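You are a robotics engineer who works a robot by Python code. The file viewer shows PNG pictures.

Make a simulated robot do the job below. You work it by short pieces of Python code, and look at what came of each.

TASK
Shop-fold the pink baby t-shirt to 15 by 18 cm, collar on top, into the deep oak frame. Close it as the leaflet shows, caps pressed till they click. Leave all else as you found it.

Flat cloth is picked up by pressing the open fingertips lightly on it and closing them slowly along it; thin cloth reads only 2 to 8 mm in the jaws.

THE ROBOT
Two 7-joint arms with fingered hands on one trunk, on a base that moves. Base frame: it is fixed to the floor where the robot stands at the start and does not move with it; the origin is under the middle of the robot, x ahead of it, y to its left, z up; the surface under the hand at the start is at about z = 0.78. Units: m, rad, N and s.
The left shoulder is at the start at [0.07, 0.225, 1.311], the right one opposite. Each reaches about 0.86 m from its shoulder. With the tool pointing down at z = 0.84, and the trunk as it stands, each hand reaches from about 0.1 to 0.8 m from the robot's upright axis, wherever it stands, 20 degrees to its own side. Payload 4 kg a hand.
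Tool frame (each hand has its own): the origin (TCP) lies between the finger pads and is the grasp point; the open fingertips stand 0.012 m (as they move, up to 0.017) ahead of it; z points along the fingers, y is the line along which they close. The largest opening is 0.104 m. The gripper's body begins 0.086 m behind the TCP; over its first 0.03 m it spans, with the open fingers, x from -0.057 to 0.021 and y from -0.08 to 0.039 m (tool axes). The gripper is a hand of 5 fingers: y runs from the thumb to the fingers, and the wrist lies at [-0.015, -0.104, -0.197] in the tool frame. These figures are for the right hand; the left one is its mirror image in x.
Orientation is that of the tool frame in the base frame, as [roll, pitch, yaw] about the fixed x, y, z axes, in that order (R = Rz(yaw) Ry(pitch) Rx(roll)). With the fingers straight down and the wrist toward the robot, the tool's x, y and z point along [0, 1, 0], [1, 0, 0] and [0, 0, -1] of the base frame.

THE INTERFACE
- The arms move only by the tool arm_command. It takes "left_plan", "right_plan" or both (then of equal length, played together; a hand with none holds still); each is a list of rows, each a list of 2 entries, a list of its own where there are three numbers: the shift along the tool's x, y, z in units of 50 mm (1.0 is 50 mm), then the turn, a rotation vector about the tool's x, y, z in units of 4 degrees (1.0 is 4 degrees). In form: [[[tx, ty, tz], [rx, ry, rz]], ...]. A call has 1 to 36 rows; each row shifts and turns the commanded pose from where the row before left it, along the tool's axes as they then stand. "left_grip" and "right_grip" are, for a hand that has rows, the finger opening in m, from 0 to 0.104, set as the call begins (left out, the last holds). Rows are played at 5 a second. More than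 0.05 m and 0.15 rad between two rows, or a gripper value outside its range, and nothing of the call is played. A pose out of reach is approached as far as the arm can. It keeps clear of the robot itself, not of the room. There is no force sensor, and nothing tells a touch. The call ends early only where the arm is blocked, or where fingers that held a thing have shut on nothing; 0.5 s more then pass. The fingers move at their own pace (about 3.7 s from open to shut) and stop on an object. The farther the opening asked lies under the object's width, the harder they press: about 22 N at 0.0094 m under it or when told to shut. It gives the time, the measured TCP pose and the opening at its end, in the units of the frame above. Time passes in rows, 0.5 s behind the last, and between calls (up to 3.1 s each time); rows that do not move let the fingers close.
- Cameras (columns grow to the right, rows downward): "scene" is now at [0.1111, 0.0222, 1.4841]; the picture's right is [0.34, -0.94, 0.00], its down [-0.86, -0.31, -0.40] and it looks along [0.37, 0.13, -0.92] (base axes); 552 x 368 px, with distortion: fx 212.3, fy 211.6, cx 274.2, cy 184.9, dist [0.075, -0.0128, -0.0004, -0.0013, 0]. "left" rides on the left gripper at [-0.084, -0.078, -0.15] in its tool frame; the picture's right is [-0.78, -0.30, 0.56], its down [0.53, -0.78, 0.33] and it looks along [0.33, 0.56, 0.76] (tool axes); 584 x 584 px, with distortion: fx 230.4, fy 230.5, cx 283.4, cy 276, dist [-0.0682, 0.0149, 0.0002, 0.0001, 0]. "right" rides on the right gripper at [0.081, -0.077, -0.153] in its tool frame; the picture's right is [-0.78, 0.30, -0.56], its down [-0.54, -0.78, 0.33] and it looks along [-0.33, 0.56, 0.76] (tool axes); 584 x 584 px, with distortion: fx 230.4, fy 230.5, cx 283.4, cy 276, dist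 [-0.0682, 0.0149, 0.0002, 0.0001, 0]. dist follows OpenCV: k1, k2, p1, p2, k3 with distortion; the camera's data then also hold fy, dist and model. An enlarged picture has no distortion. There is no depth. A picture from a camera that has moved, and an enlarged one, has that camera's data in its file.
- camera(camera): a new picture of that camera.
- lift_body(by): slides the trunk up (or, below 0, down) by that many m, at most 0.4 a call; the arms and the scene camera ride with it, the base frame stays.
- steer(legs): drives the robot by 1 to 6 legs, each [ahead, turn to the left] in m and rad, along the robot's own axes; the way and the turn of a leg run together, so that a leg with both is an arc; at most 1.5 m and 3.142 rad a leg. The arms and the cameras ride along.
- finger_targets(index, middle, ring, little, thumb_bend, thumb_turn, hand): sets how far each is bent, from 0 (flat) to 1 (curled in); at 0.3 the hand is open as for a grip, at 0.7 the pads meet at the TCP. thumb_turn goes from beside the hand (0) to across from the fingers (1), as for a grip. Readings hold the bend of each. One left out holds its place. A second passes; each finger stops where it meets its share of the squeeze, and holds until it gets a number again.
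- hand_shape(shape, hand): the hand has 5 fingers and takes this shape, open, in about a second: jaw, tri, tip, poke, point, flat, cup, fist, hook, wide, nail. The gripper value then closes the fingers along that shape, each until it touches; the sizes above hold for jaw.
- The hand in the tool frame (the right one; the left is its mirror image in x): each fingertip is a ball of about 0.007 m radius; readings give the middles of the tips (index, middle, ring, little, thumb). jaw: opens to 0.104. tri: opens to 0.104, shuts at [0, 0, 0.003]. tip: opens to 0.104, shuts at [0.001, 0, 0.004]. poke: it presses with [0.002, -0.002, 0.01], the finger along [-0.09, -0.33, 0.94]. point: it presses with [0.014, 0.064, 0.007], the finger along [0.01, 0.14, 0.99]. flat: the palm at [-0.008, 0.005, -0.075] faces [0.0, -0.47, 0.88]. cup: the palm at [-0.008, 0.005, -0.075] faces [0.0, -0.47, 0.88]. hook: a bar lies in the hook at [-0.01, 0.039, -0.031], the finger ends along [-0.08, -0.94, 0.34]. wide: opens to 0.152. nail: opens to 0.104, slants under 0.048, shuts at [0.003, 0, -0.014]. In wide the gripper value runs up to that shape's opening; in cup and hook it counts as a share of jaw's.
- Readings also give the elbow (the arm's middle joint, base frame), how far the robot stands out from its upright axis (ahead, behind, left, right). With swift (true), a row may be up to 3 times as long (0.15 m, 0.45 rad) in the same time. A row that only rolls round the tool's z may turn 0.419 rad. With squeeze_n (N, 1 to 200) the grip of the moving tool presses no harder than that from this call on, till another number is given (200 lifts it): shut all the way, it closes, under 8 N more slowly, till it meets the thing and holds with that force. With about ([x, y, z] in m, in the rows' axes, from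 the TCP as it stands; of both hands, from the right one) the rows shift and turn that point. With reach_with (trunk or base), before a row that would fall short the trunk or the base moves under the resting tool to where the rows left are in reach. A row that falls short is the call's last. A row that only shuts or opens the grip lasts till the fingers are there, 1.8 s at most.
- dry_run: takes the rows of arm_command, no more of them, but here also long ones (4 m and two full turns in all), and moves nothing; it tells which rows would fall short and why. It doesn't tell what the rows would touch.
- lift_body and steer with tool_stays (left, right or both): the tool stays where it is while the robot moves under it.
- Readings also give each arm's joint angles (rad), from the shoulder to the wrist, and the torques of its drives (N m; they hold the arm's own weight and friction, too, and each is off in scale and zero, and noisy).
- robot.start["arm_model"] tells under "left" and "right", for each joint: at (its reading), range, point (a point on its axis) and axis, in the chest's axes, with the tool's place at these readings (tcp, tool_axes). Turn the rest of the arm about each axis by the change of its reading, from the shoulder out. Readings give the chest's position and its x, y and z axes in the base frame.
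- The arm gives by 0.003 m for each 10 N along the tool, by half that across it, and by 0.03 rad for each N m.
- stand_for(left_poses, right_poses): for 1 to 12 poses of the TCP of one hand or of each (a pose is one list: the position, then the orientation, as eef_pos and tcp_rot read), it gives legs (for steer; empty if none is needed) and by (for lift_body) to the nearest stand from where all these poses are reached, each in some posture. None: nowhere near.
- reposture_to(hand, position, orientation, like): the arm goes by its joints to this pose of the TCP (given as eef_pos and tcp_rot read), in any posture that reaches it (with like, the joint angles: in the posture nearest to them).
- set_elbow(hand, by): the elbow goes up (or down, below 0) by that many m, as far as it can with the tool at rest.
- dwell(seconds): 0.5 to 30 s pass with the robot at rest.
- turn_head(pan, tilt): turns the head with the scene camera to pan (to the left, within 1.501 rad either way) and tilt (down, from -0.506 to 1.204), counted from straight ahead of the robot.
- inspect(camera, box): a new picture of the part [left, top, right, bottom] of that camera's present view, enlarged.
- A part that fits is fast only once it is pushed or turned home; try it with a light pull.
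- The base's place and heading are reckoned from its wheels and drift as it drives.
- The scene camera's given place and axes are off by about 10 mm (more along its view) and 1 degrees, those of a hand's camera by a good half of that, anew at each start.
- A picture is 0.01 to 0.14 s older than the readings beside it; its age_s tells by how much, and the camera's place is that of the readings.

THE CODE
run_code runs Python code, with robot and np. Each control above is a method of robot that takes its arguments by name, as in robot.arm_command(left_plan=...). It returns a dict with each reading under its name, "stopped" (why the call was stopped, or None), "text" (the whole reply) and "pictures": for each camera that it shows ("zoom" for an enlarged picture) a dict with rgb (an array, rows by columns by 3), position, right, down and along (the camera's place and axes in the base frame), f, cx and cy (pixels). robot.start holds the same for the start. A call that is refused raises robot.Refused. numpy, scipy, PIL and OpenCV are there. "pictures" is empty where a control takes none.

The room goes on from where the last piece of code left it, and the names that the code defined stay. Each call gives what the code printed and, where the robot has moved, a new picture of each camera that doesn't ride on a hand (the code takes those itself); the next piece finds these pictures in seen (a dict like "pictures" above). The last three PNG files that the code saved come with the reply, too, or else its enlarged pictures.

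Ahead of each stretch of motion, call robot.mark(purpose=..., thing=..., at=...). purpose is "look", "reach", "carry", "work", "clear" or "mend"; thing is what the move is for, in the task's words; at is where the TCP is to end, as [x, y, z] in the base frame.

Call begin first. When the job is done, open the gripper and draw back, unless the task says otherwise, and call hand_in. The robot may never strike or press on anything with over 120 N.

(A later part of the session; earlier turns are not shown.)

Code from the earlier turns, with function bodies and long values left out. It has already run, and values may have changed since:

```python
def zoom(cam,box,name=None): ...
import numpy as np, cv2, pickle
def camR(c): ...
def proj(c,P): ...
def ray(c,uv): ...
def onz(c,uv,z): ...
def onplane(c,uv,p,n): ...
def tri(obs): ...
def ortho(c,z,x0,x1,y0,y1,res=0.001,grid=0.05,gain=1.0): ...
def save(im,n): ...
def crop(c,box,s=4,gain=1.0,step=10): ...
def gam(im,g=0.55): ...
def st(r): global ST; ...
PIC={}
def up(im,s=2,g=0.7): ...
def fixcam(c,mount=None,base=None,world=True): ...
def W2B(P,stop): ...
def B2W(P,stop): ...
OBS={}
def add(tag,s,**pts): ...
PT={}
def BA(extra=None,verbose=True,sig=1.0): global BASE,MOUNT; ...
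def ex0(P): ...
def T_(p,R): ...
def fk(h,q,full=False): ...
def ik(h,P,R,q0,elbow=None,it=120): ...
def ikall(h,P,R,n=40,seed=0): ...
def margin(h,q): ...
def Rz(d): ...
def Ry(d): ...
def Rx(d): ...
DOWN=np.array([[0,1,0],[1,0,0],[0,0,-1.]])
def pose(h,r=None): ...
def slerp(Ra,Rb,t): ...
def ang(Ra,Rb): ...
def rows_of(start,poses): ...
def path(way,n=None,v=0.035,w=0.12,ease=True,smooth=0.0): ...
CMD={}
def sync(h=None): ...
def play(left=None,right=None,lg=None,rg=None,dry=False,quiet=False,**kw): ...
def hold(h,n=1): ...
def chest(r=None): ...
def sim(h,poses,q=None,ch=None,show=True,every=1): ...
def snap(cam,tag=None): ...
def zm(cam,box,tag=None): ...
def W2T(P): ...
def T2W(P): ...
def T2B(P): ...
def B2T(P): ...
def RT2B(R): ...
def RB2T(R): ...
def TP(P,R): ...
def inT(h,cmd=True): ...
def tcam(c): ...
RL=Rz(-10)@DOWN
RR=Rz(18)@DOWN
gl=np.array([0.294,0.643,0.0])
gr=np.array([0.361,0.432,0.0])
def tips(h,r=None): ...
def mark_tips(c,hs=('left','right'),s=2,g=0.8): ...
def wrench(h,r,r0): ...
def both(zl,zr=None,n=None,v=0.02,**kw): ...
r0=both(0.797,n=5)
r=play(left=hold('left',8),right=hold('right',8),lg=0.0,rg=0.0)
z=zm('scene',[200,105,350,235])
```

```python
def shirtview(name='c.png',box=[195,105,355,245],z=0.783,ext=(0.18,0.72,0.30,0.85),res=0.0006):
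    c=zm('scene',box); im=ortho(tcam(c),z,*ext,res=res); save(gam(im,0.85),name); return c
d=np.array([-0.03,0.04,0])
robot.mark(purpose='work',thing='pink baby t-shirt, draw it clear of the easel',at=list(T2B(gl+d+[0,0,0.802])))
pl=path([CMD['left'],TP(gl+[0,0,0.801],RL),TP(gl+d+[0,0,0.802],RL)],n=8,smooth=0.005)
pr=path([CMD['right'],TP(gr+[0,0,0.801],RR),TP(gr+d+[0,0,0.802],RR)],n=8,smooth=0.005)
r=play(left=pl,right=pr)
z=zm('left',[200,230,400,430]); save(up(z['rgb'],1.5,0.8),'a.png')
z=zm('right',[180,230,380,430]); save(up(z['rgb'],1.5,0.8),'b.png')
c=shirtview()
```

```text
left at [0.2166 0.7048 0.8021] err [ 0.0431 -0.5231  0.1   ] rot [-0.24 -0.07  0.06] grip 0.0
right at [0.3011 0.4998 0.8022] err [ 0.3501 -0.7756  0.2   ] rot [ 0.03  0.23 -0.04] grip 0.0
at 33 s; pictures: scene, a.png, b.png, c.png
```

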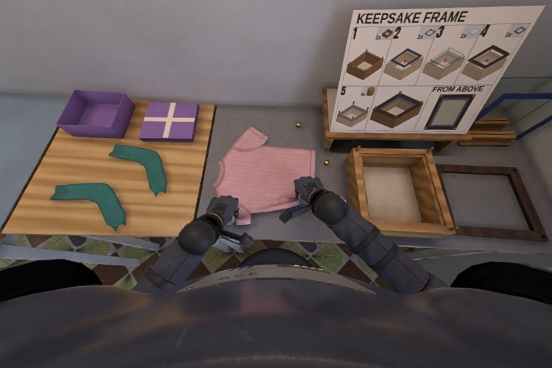

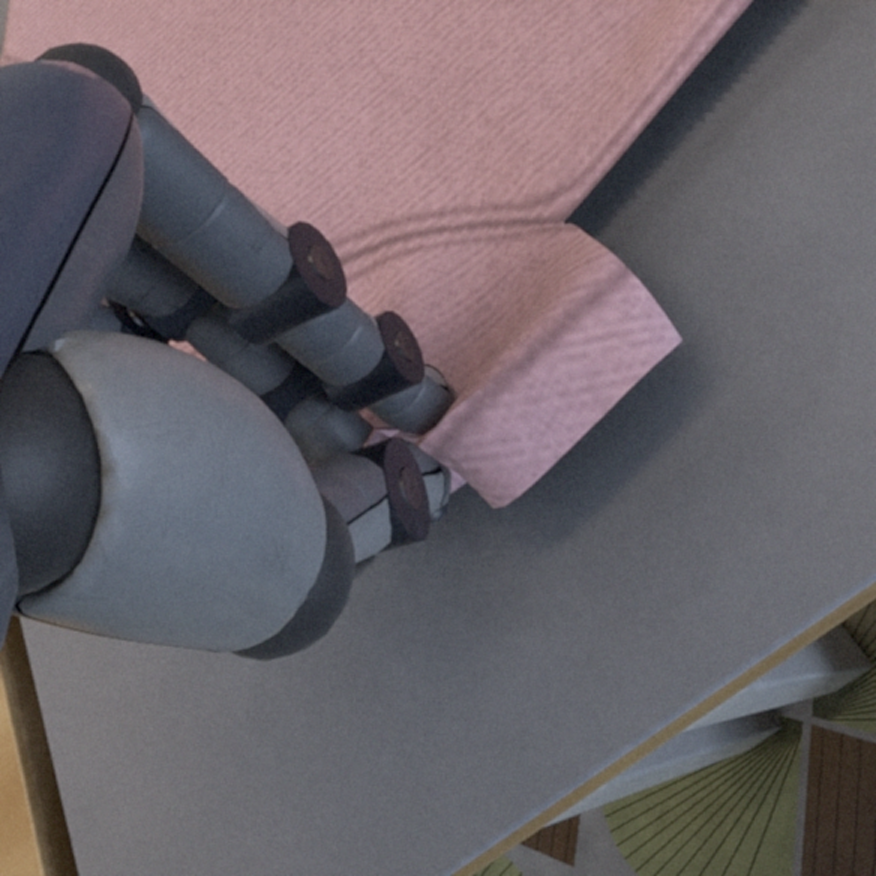

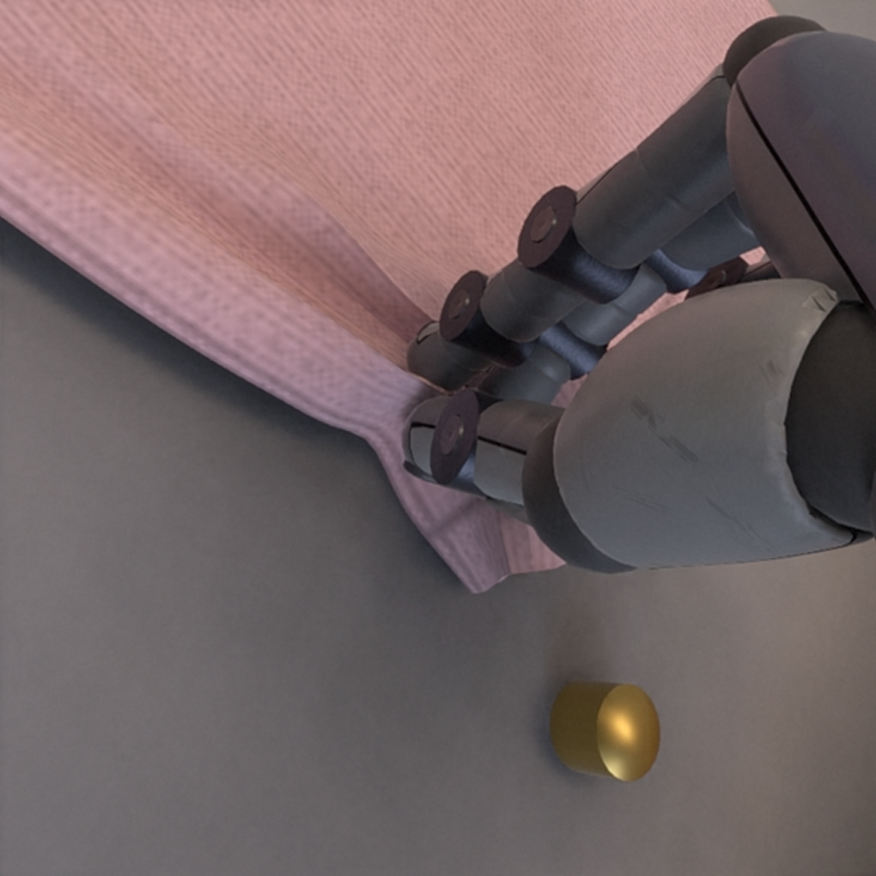

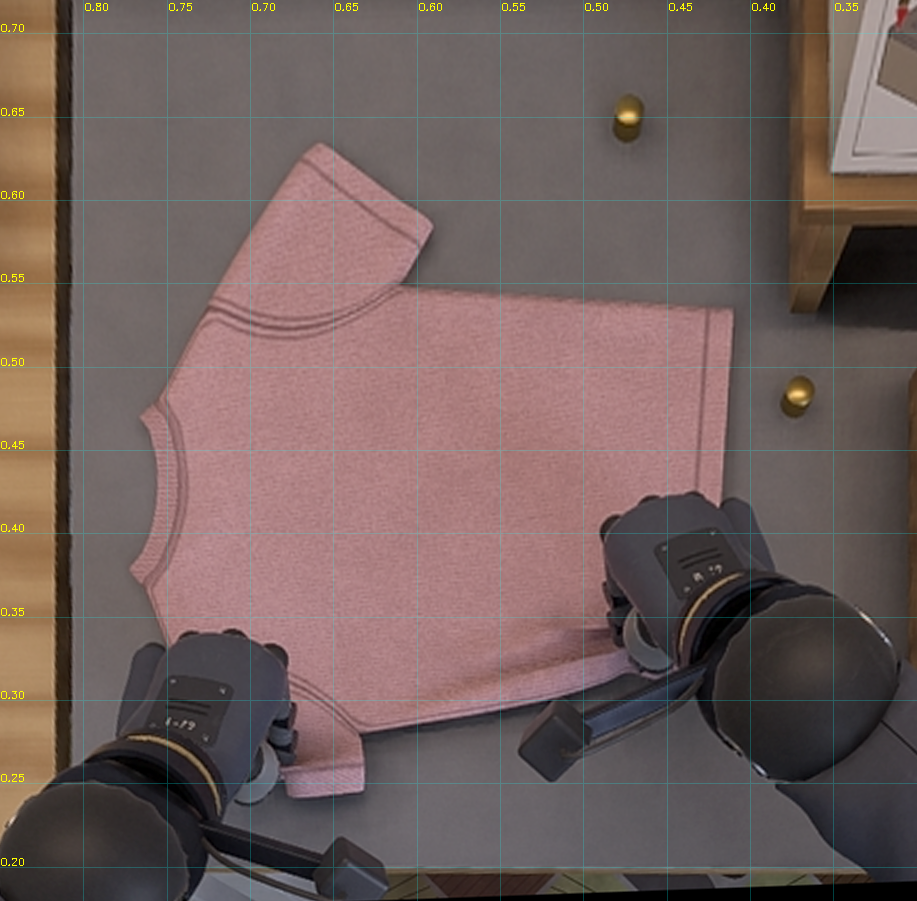

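```python
SO=np.array([0.401,0.419,0]); SA=-4.0
def S2T(u,v,z): return SO+Rz(SA)@np.array([u,v,0])+[0,0,z]
def T2S(P): return Rz(SA).T@(np.asarray(P)-SO)
def tiltS(deg,R): return Rz(SA)@Ry(deg)@Rz(-SA)@R
def arc(h,u1,v1,z1,hgt,tilt,n):
    P0,R0=inT(h); u0,v0,z0=T2S(P0); out=[]
    for i in range(1,n+1):
        t=i/n; t=0.5*t+0.5*(3*t*t-2*t**3); a=np.pi*t; s=(1-np.cos(a))/2; s=0.75*s+0.25*t
        out.append(TP(S2T(u0+(u1-u0)*s,v0+(v1-v0)*s,z0+(z1-z0)*s+hgt*np.sin(a)),tiltS(tilt*t,R0)))
    return out
print(T2S(inT('left')[0]),T2S(inT('right')[0]))
pl=arc('left',0.012,0.252,0.803,0.062,35,16)
pr=arc('right',-0.046,0.048,0.803,0.018,45,16)
sim('left',pl,every=4); sim('right',pr,every=4)
play(left=pl,right=pr,dry=True)
```

```text
[-0.1551  0.2538  0.802 ] [-0.0735  0.048   0.802 ]
0 e0.000 [-0.49  0.35 -0.45  2.17 -0.17 -1.    0.43] elb [-0.16   0.863  1.026] wr [0.12  0.73  1.009]
4 e0.000 [-0.27  0.31 -0.44  2.21  0.01 -1.37  0.35] elb [-0.096  0.857  1.001] wr [0.181 0.73  1.06 ]
8 e0.000 [ 0.07  0.2  -0.41  1.98  0.18 -1.65  0.28] elb [0.014 0.835 0.988] wr [0.29  0.731 1.083]
12 e0.000 [ 0.29  0.12 -0.4   1.58  0.25 -1.67  0.23] elb [0.087 0.817 1.001] wr [0.382 0.732 1.051]
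15 e0.000 [ 0.36  0.09 -0.4   1.38  0.27 -1.63  0.19] elb [0.112 0.808 1.009] wr [0.413 0.732 1.023]
0 e0.000 [-0.13  0.4  -0.7   2.01 -0.1  -1.1   0.57] elb [0.019 0.207 1.002] wr [0.216 0.446 1.004]
4 e0.000 [-0.01  0.38 -0.67  1.99  0.15 -1.29  0.5 ] elb [0.055 0.215 0.999] wr [0.26  0.447 1.028]
8 e0.000 [ 0.13  0.33 -0.61  1.85  0.41 -1.48  0.44] elb [0.099 0.235 0.999] wr [0.323 0.448 1.037]
12 e0.000 [ 0.25  0.27 -0.57  1.63  0.58 -1.6   0.38] elb [0.134 0.258 1.003] wr [0.379 0.449 1.022]
15 e0.000 [ 0.3   0.24 -0.56  1.5   0.64 -1.64  0.35] elb [0.15  0.27  1.007] wr [0.404 0.449 1.007]
every row is in reach
left fingertips at the last pose, as now bent (base frame): [[0.382, 0.699, 0.801], [0.382, 0.717, 0.801], [0.385, 0.733, 0.801], [0.395, 0.747, 0.809], [0.372, 0.709, 0.808]]
right fingertips at the last pose, as now bent (base frame): [[0.326, 0.507, 0.8], [0.331, 0.491, 0.794], [0.334, 0.475, 0.796], [0.35, 0.462, 0.799], [0.318, 0.496, 0.808]]
at 33 s; pictures: scene
```

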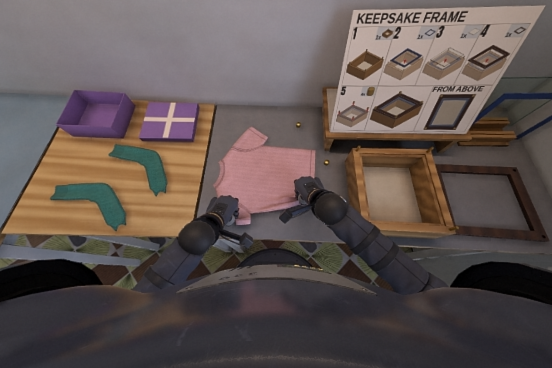

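```python
pr=arc('right',-0.046,0.048,0.807,0.018,45,16)
robot.mark(purpose='work',thing='pink baby t-shirt, fold the near side in',at=list(pl[-1][0]))
r=play(left=pl[:10],right=pr[:10])
z=zm('left',[150,100,550,500]); save(up(z['rgb'],1.5,0.8),'a.png')
z=zm('right',[30,100,430,500]); save(up(z['rgb'],1.5,0.8),'b.png')
c=shirtview()
```

```text
left at [0.3351 0.7047 0.8583] err [-0.6457 -0.8703  0.7293] rot [ 0.03 -0.07 -0.06] grip 0.0
right at [0.3202 0.5007 0.8216] err [-0.1833 -0.1365  0.1071] rot [ 0.06 -0.19 -0.21] grip 0.0
at 35 s; pictures: scene, a.png, b.png, c.png
```

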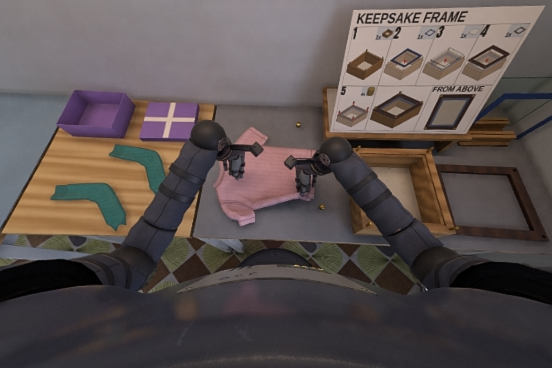

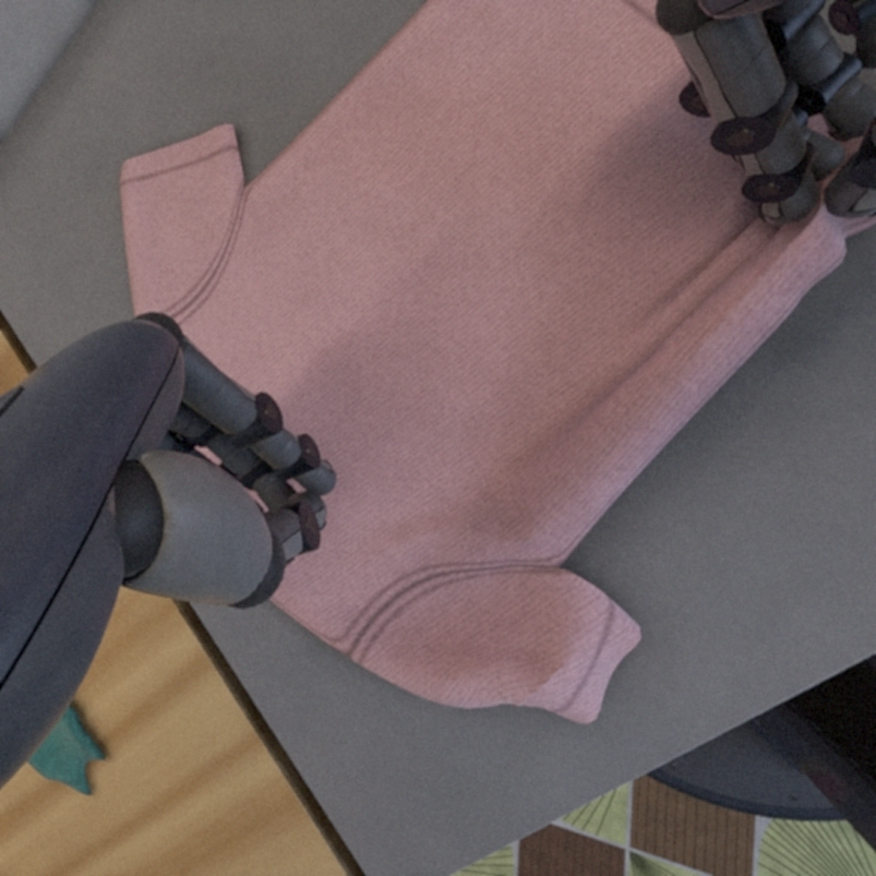

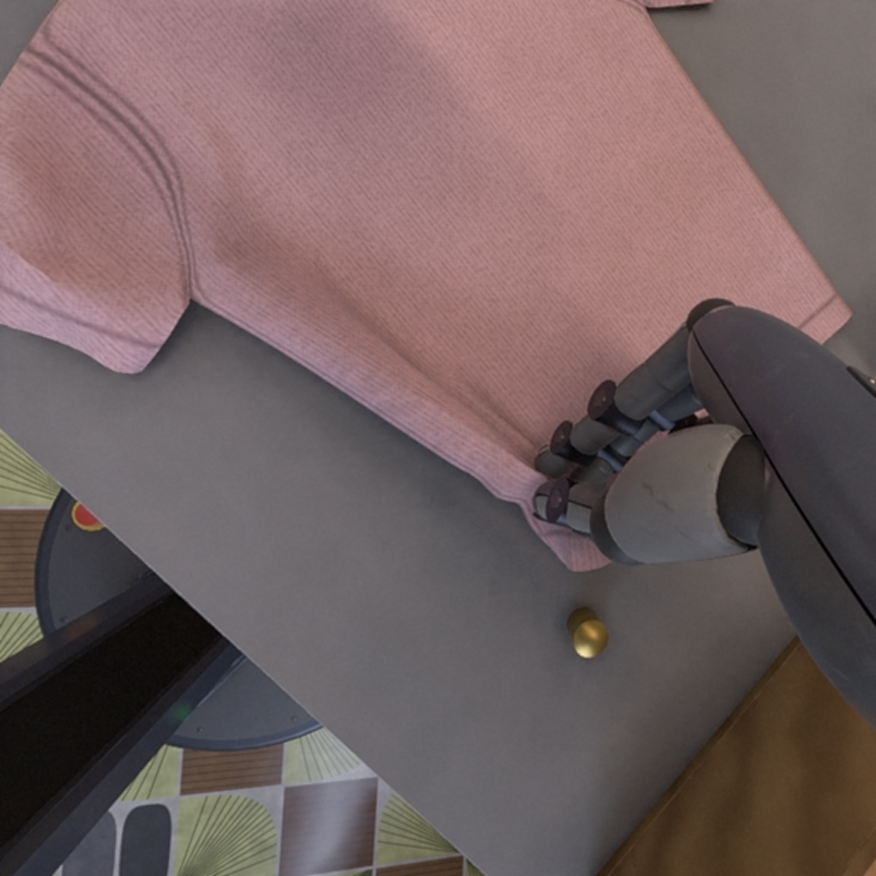

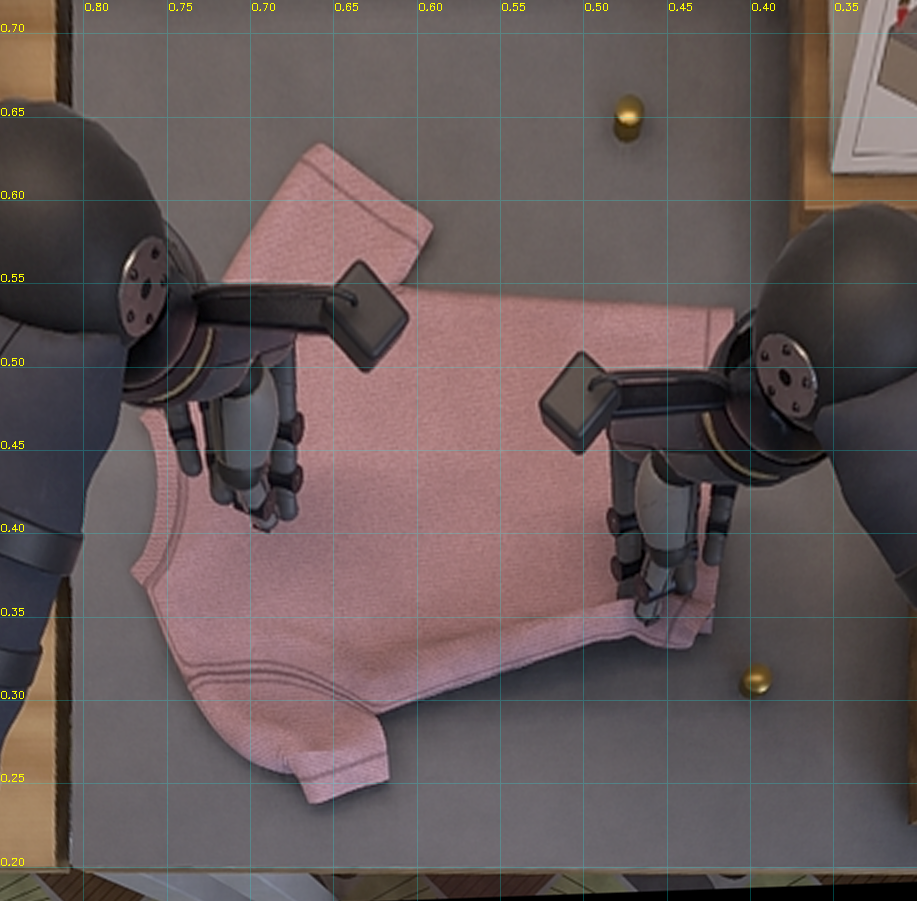

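```python
z=zm('left',[290,330,450,450],'Lslv'); save(up(z['rgb'],1.5,0.8),'a.png')
z=zm('right',[10,130,190,310],'Rslv'); save(up(z['rgb'],1.5,0.8),'b.png')
z=zm('scene',[210,185,270,235],'Sslv'); save(up(z['rgb'],2,0.8),'c.png')
print(ST['left_fingertips'],ST['right_fingertips'],ST['left_bend'],ST['right_bend'])
```

```text
[[-0.007, 0.0025, 0.0044], [0.012, 0.0029, 0.0057], [0.028, 0.0023, -0.0003], [0.0417, 0.0061, -0.0121], [0.0022, -0.0079, 0.0013]] [[0.0059, 0.0034, 0.0041], [-0.0133, 0.0032, 0.0035], [-0.027, -0.0013, 0.001], [-0.0425, 0.0016, -0.012], [-0.0004, -0.011, 0.0044]] [0.7, 0.71, 0.71, 0.71, 0.67, 1.0] [0.7, 0.71, 0.72, 0.72, 0.7, 1.0]
at 35 s; pictures: a.png, b.png, c.png
```

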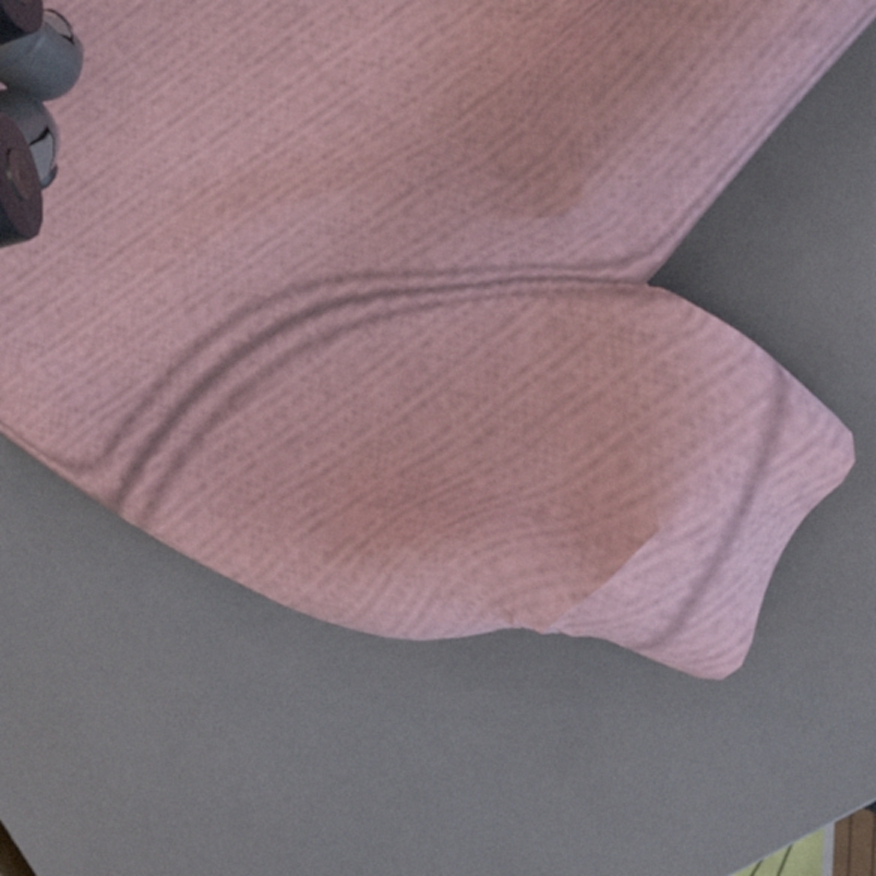

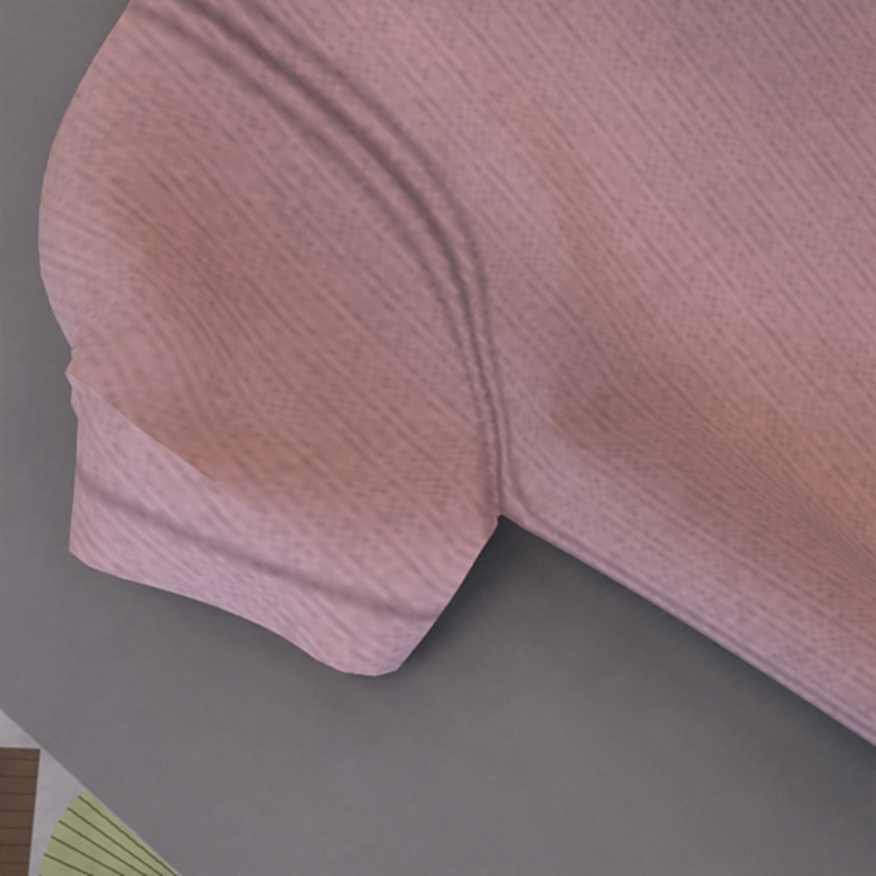

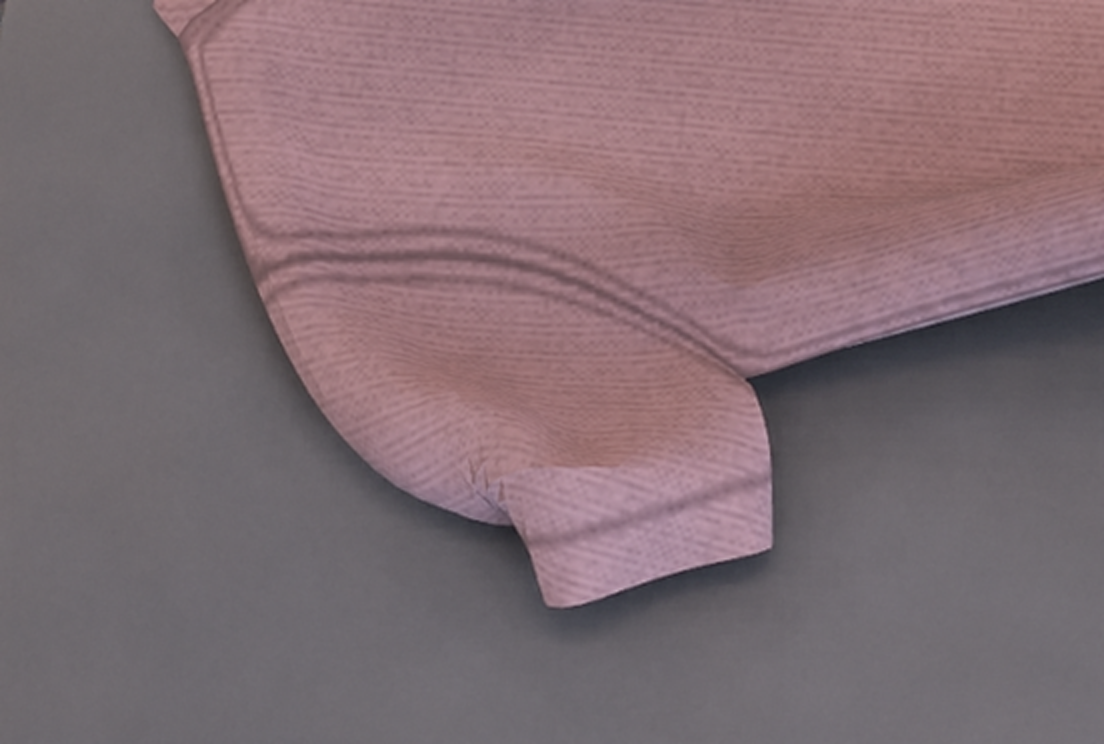

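```python
def triT(*o):
    P,e=tri([(tcam(t),(np.array(uv,float)+0.5)/s-0.5) for t,s,uv in o]); return P,e
for n,(a,b,c_) in dict(corner=((728,678),(72,552),(552,606)),low=((853,450),(385,675),(772,546)),pit=((650,285),(500,515),(748,378)),tangle=((545,632),(68,372),(505,480)),seamend=((652,645),(78,480),(538,545)),seamlow=((782,372),(432,617),(770,476)),ridge=((657,528),(215,480),(620,466))).items():
    P,e=triT(('Lslv',1.5,a),('Rslv',1.5,b),('Sslv',2,c_)); print(n,P,e,T2S(P))
```

```text
corner [0.2349 0.6596 0.7936] [0.001, 0.0007, 0.0016] [-0.1824  0.2285  0.7936]
low [0.2514 0.6165 0.7862] [0.0024, 0.0017, 0.0008] [-0.163   0.1866  0.7862]
pit [0.2883 0.6239 0.7902] [0.0005, 0.0002, 0.0004] [-0.1268  0.1965  0.7902]
tangle [0.2598 0.6732 0.8061] [0.0013, 0.0002, 0.0015] [-0.1586  0.2438  0.8061]
seamend [0.2469 0.6639 0.7995] [0.0004, 0.0005, 0.0006] [-0.1708  0.2336  0.7995]
seamlow [0.2664 0.6174 0.7893] [0.0008, 0.0005, 0.0003] [-0.1481  0.1885  0.7893]
ridge [0.2635 0.6481 0.8051] [0.0006, 0.0002, 0.0005] [-0.1531  0.219   0.8051]
at 35 s; pictures: none, as the robot has not moved
```

```python
gl=np.array([0.252,0.647,0]); RL=Rz(-4)@DOWN
robot.mark(purpose='mend',thing='pink baby t-shirt, pinch the near sleeve anew',at=list(T2B(gl+[0,0,0.792])))
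pl=path([CMD['left'],TP(gl+[0,0,0.845],RL),TP(gl+[0,0,0.7915],RL)],n=11,smooth=0.015)
r=play(left=pl,lg=0.048)
z=zm('left',[200,230,400,430]); save(up(z['rgb'],1.5,0.8),'a.png')
z=zm('right',[10,130,190,310]); save(up(z['rgb'],1.5,0.8),'b.png')
```

```text
left at [0.2082 0.6686 0.7929] err [0.6297 0.1448 1.4   ] rot [ 0.23 -0.32 -0.04] grip 0.048
at 38 s; pictures: scene, a.png, b.png
```

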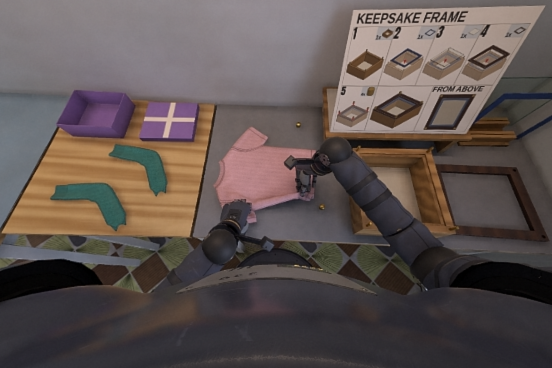

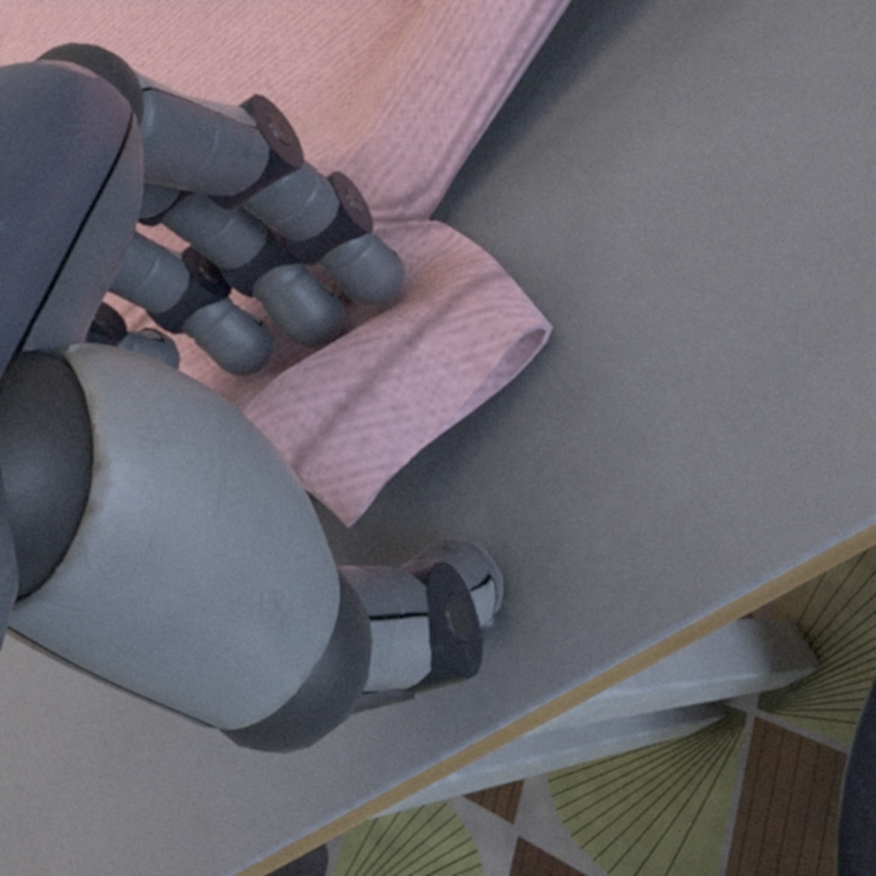

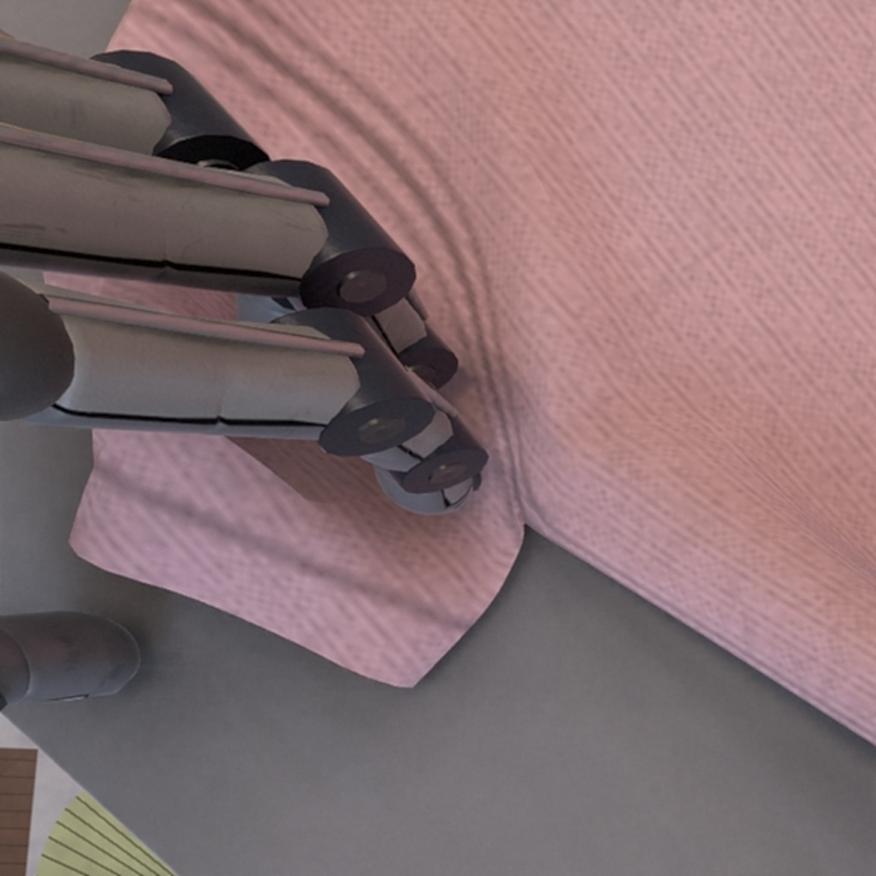

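```python
gl2=gl+Rz(-4)@np.array([0.018,0,0])
r=play(left=path([CMD['left'],TP(gl2+[0,0,0.792],RL)],n=8,ease=False)+[TP(gl2+[0,0,0.792],RL)]*2,lg=0.0)
print(r['left_fingertips'])
z=zm('left',[200,230,400,430]); save(up(z['rgb'],1.5,0.8),'a.png')
z=zm('right',[10,130,190,310]); save(up(z['rgb'],1.5,0.8),'b.png')
```

```text
left at [0.2268 0.6682 0.7945] err [ 1.2312 -0.4865  2.5   ] rot [ 0.12 -0.2  -0.04] grip 0.0
[[-0.0067, 0.0061, 0.0049], [0.0122, 0.0038, 0.0051], [0.0276, -0.0006, 0.002], [0.0433, 0.0001, -0.0118], [-0.0005, -0.0083, 0.0051]]
at 41 s; pictures: scene, a.png, b.png
```

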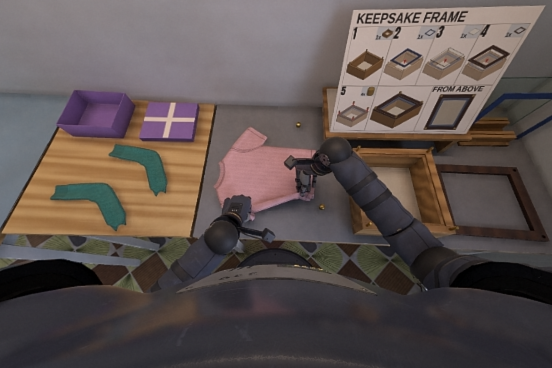

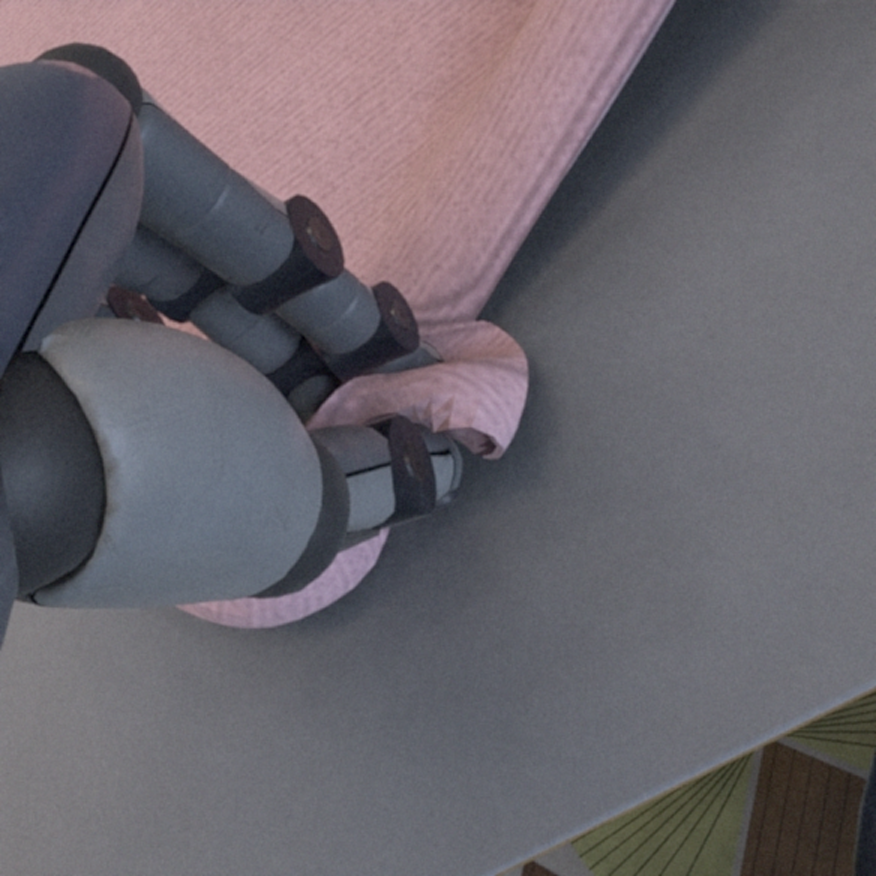

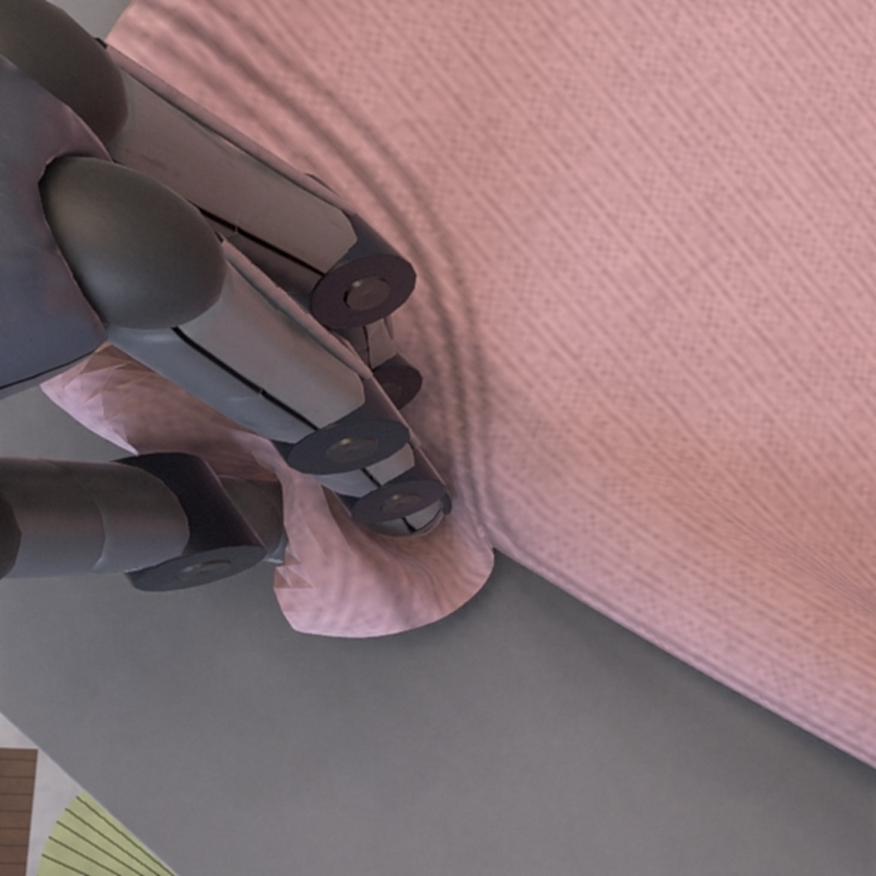

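```python
print(T2S(inT('left')[0]),T2S(inT('right')[0]))
pl=arc('left',-0.004,0.218,0.805,0.055,35,16)
robot.mark(purpose='work',thing='pink baby t-shirt, fold the near side in',at=list(pl[-1][0]))
r=play(left=pl[:10])
z=zm('left',[150,150,480,480]); save(up(z['rgb'],1.5,0.8),'a.png')
z=zm('right',[30,100,380,450]); save(up(z['rgb'],1.5,0.8),'b.png')
c=shirtview()
```

```text
[-0.1465  0.2171  0.792 ] [-0.0539  0.048   0.8215]
left at [0.3183 0.6712 0.8421] err [-8.9288  0.5302 -7.8369] rot [-0.12  0.8  -0.32] grip 0.0
at 48 s; pictures: scene, a.png, b.png, c.png
```

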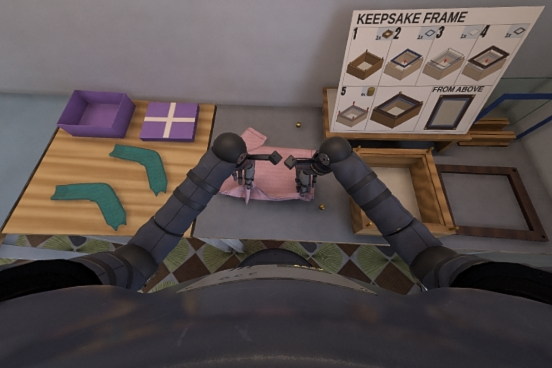

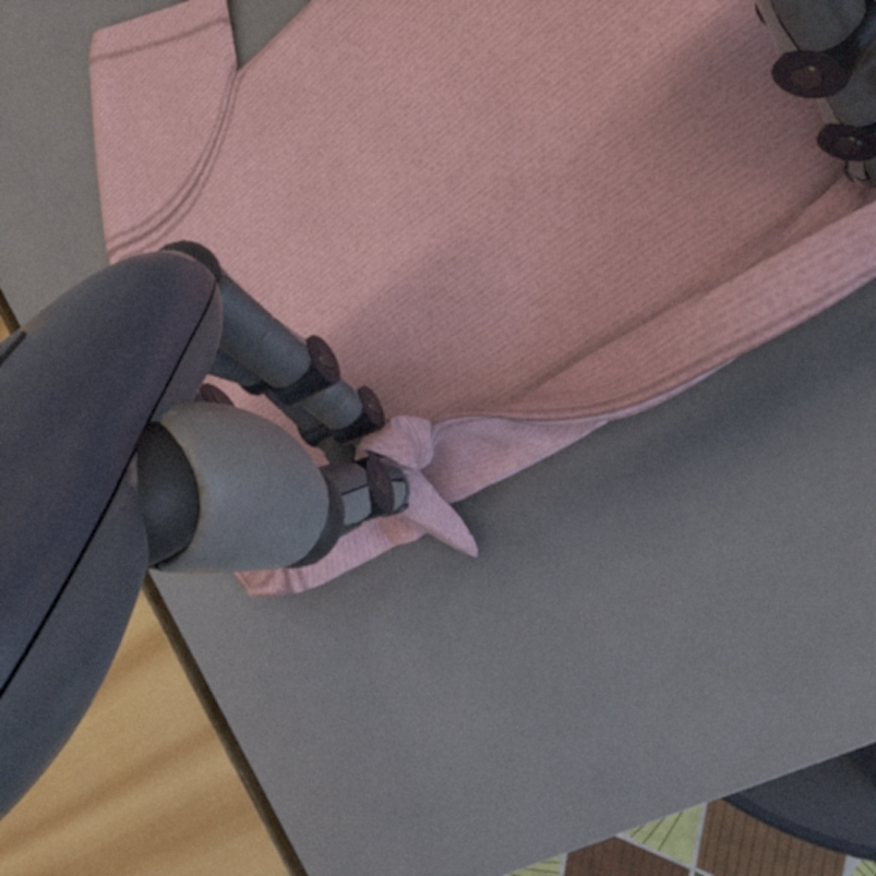

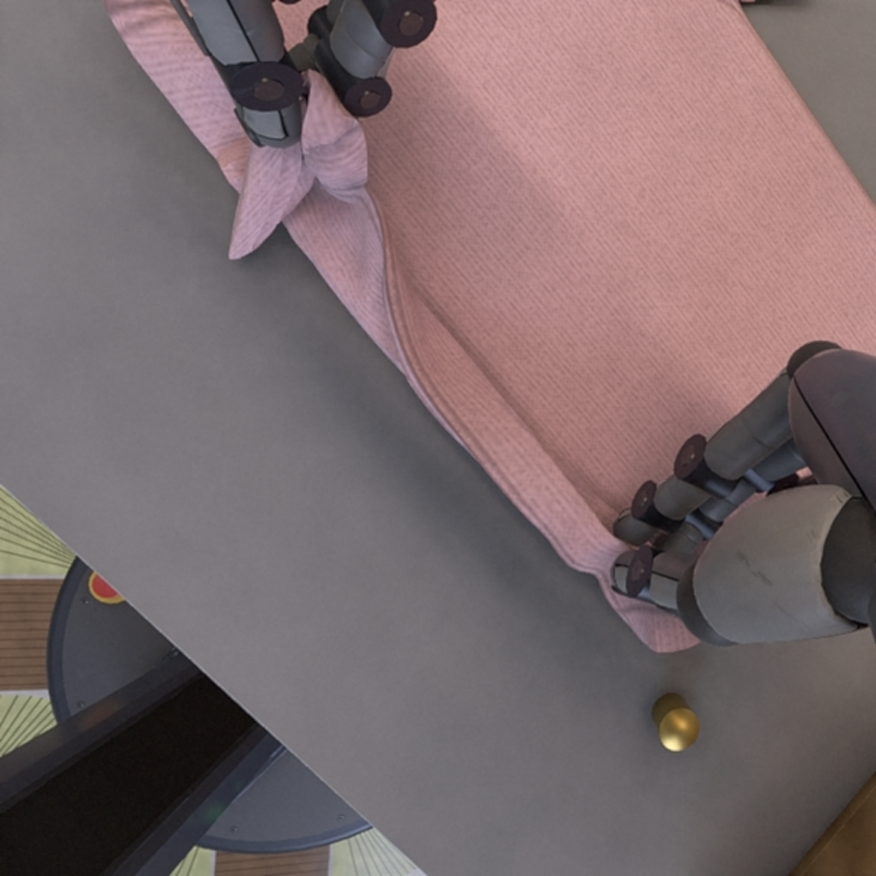

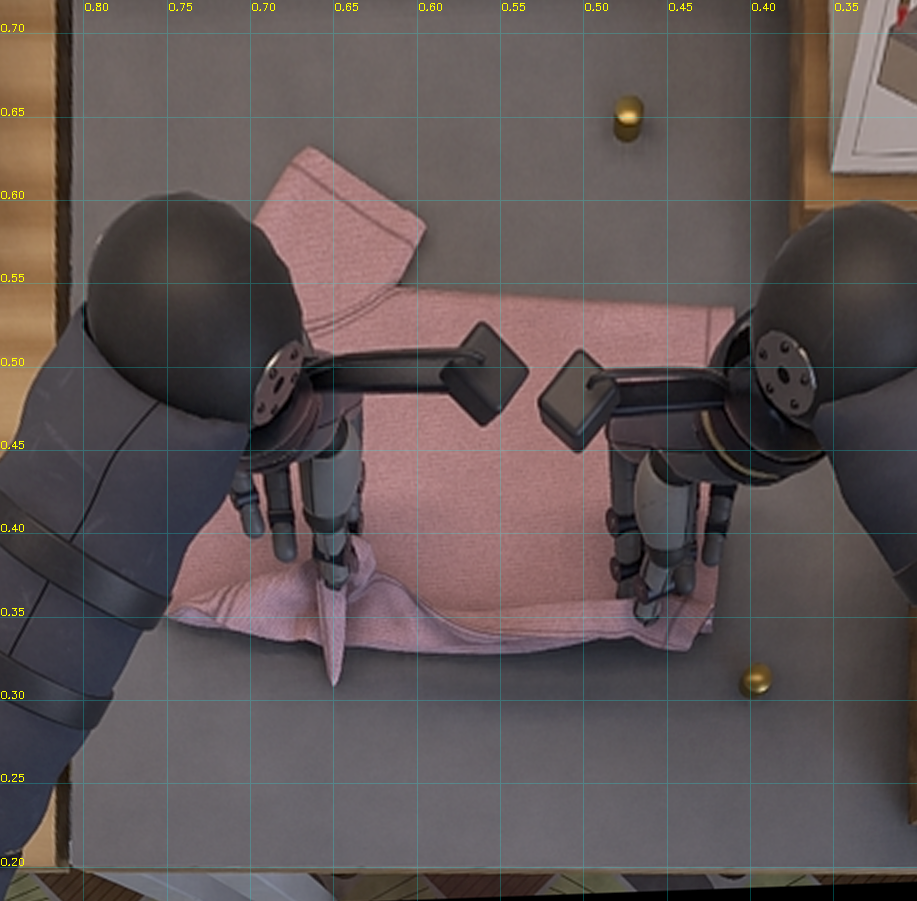

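```python
print(ST['text'][:900]); print([k for k in ST.keys()])
r=robot.dry_run(left_plan=[[[0,0,0],[0,0,0]]]); print(r['text'])
print(tips('left'))
```

```text
time_s: 43.2
left_eef_pos: [0.3183, 0.6712, 0.8421]
left_tcp_rot: [-2.728, 0.002, 1.578]
left_gripper_width: 0.0
left_shape: jaw
left_bend: [0.7, 0.7, 0.72, 0.72, 0.7, 1.0]
left_fingertips: [[-0.0059, 0.0037, 0.0037], [0.007, 0.0038, 0.006], [0.0276, -0.0006, 0.002], [0.0433, 0.0001, -0.0118], [-0.001, -0.0094, 0.0051]]
left_joint angles: [0.173, 0.232, -0.618, 1.864, 0.173, -1.665, 0.557]
left_joint torques: [18.83, -3.95, 5.68, 11.53, -1.64, 2.83, 0.15]
left_elbow: [0.045, 0.845, 0.995]
right_eef_pos: [0.3201, 0.5013, 0.8213]
right_tcp_rot: [-2.656, -0.184, 1.918]
right_gripper_width: 0.0
right_shape: jaw
right_bend: [0.7, 0.71, 0.72, 0.72, 0.7, 1.0]
right_fingertips: [[0.0059, 0.0034, 0.0041], [-0.0133, 0.0032, 0.0035], [-0.027, -0.0013, 0.001], [-0.0425, 0.0016, -0.012], [-0.0004, -0.011, 0.0044]]
right_joint angles: [0.173, 0.325, -0.607, 1.799, 0.471, -1.524, 0.44]
right_joint torq
['stopped', 'text', 'time_s', 'left_eef_pos', 'left_tcp_rot', 'left_gripper_width', 'left_shape', 'left_bend', 'left_fingertips', 'left_joint angles', 'left_joint torques', 'left_elbow', 'right_eef_pos', 'right_tcp_rot', 'right_gripper_width', 'right_shape', 'right_bend', 'right_fingertips', 'right_joint angles', 'right_joint torques', 'right_elbow', "left joints allow a turn about the tool's z of", 'trunk travel left (down, up)', 'robot x, y, heading', 'stands out', 'chest position', 'chest axes', 'head pan, tilt', 'pictures']
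every row is in reach
left fingertips at the last pose, as now bent (base frame): [[0.329, 0.664, 0.845], [0.328, 0.678, 0.843], [0.326, 0.698, 0.85], [0.332, 0.713, 0.861], [0.316, 0.669, 0.85]]
[[0.3202 0.6653 0.8372]
 [0.3193 0.6782 0.8351]
 [0.3167 0.6988 0.8405]
 [0.3228 0.7146 0.8528]
 [0.3077 0.6701 0.8412]]
at 49 s; pictures: scene
```

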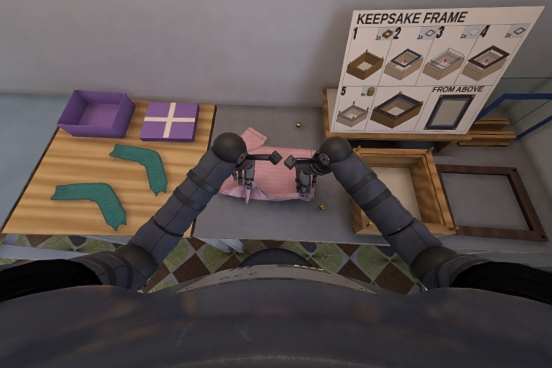

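```python
za=zm('left',[240,280,400,420],'La'); save(up(za['rgb'],1.5,0.8),'a.png')
zb=zm('right',[70,100,220,250],'Ra'); save(up(zb['rgb'],1.5,0.8),'b.png')
zc=zm('scene',[215,165,285,215],'Sa'); save(up(zc['rgb'],2,0.8),'c.png')
print(ST['text'][900:])
print(za['position'],PIC['Ra']['position'])
```

```text
ues: [7.49, 0.91, 2.56, 5.59, 0.18, 0.42, -0.04]
right_elbow: [0.111, 0.24, 1.002]
left joints allow a turn about the tool's z of: [3.665, -0.873]
trunk travel left (down, up): [-0.806, 0.134]
robot x, y, heading: [-0.0625, 0.544, 0.113]
stands out: [0.47, 0.27, 0.36, 0.39]
chest position: [-0.0641, 0.5423, 1.311]
chest axes: [[0.9938, 0.111, 0.0002], [-0.111, 0.9938, -0.0008], [-0.0003, 0.0008, 1.0]]
head pan, tilt: [-0.002, 1.15]
[0.3086 0.587  1.0109] [0.306  0.5479 1.0043]
at 49 s; pictures: a.png, b.png, c.png
```

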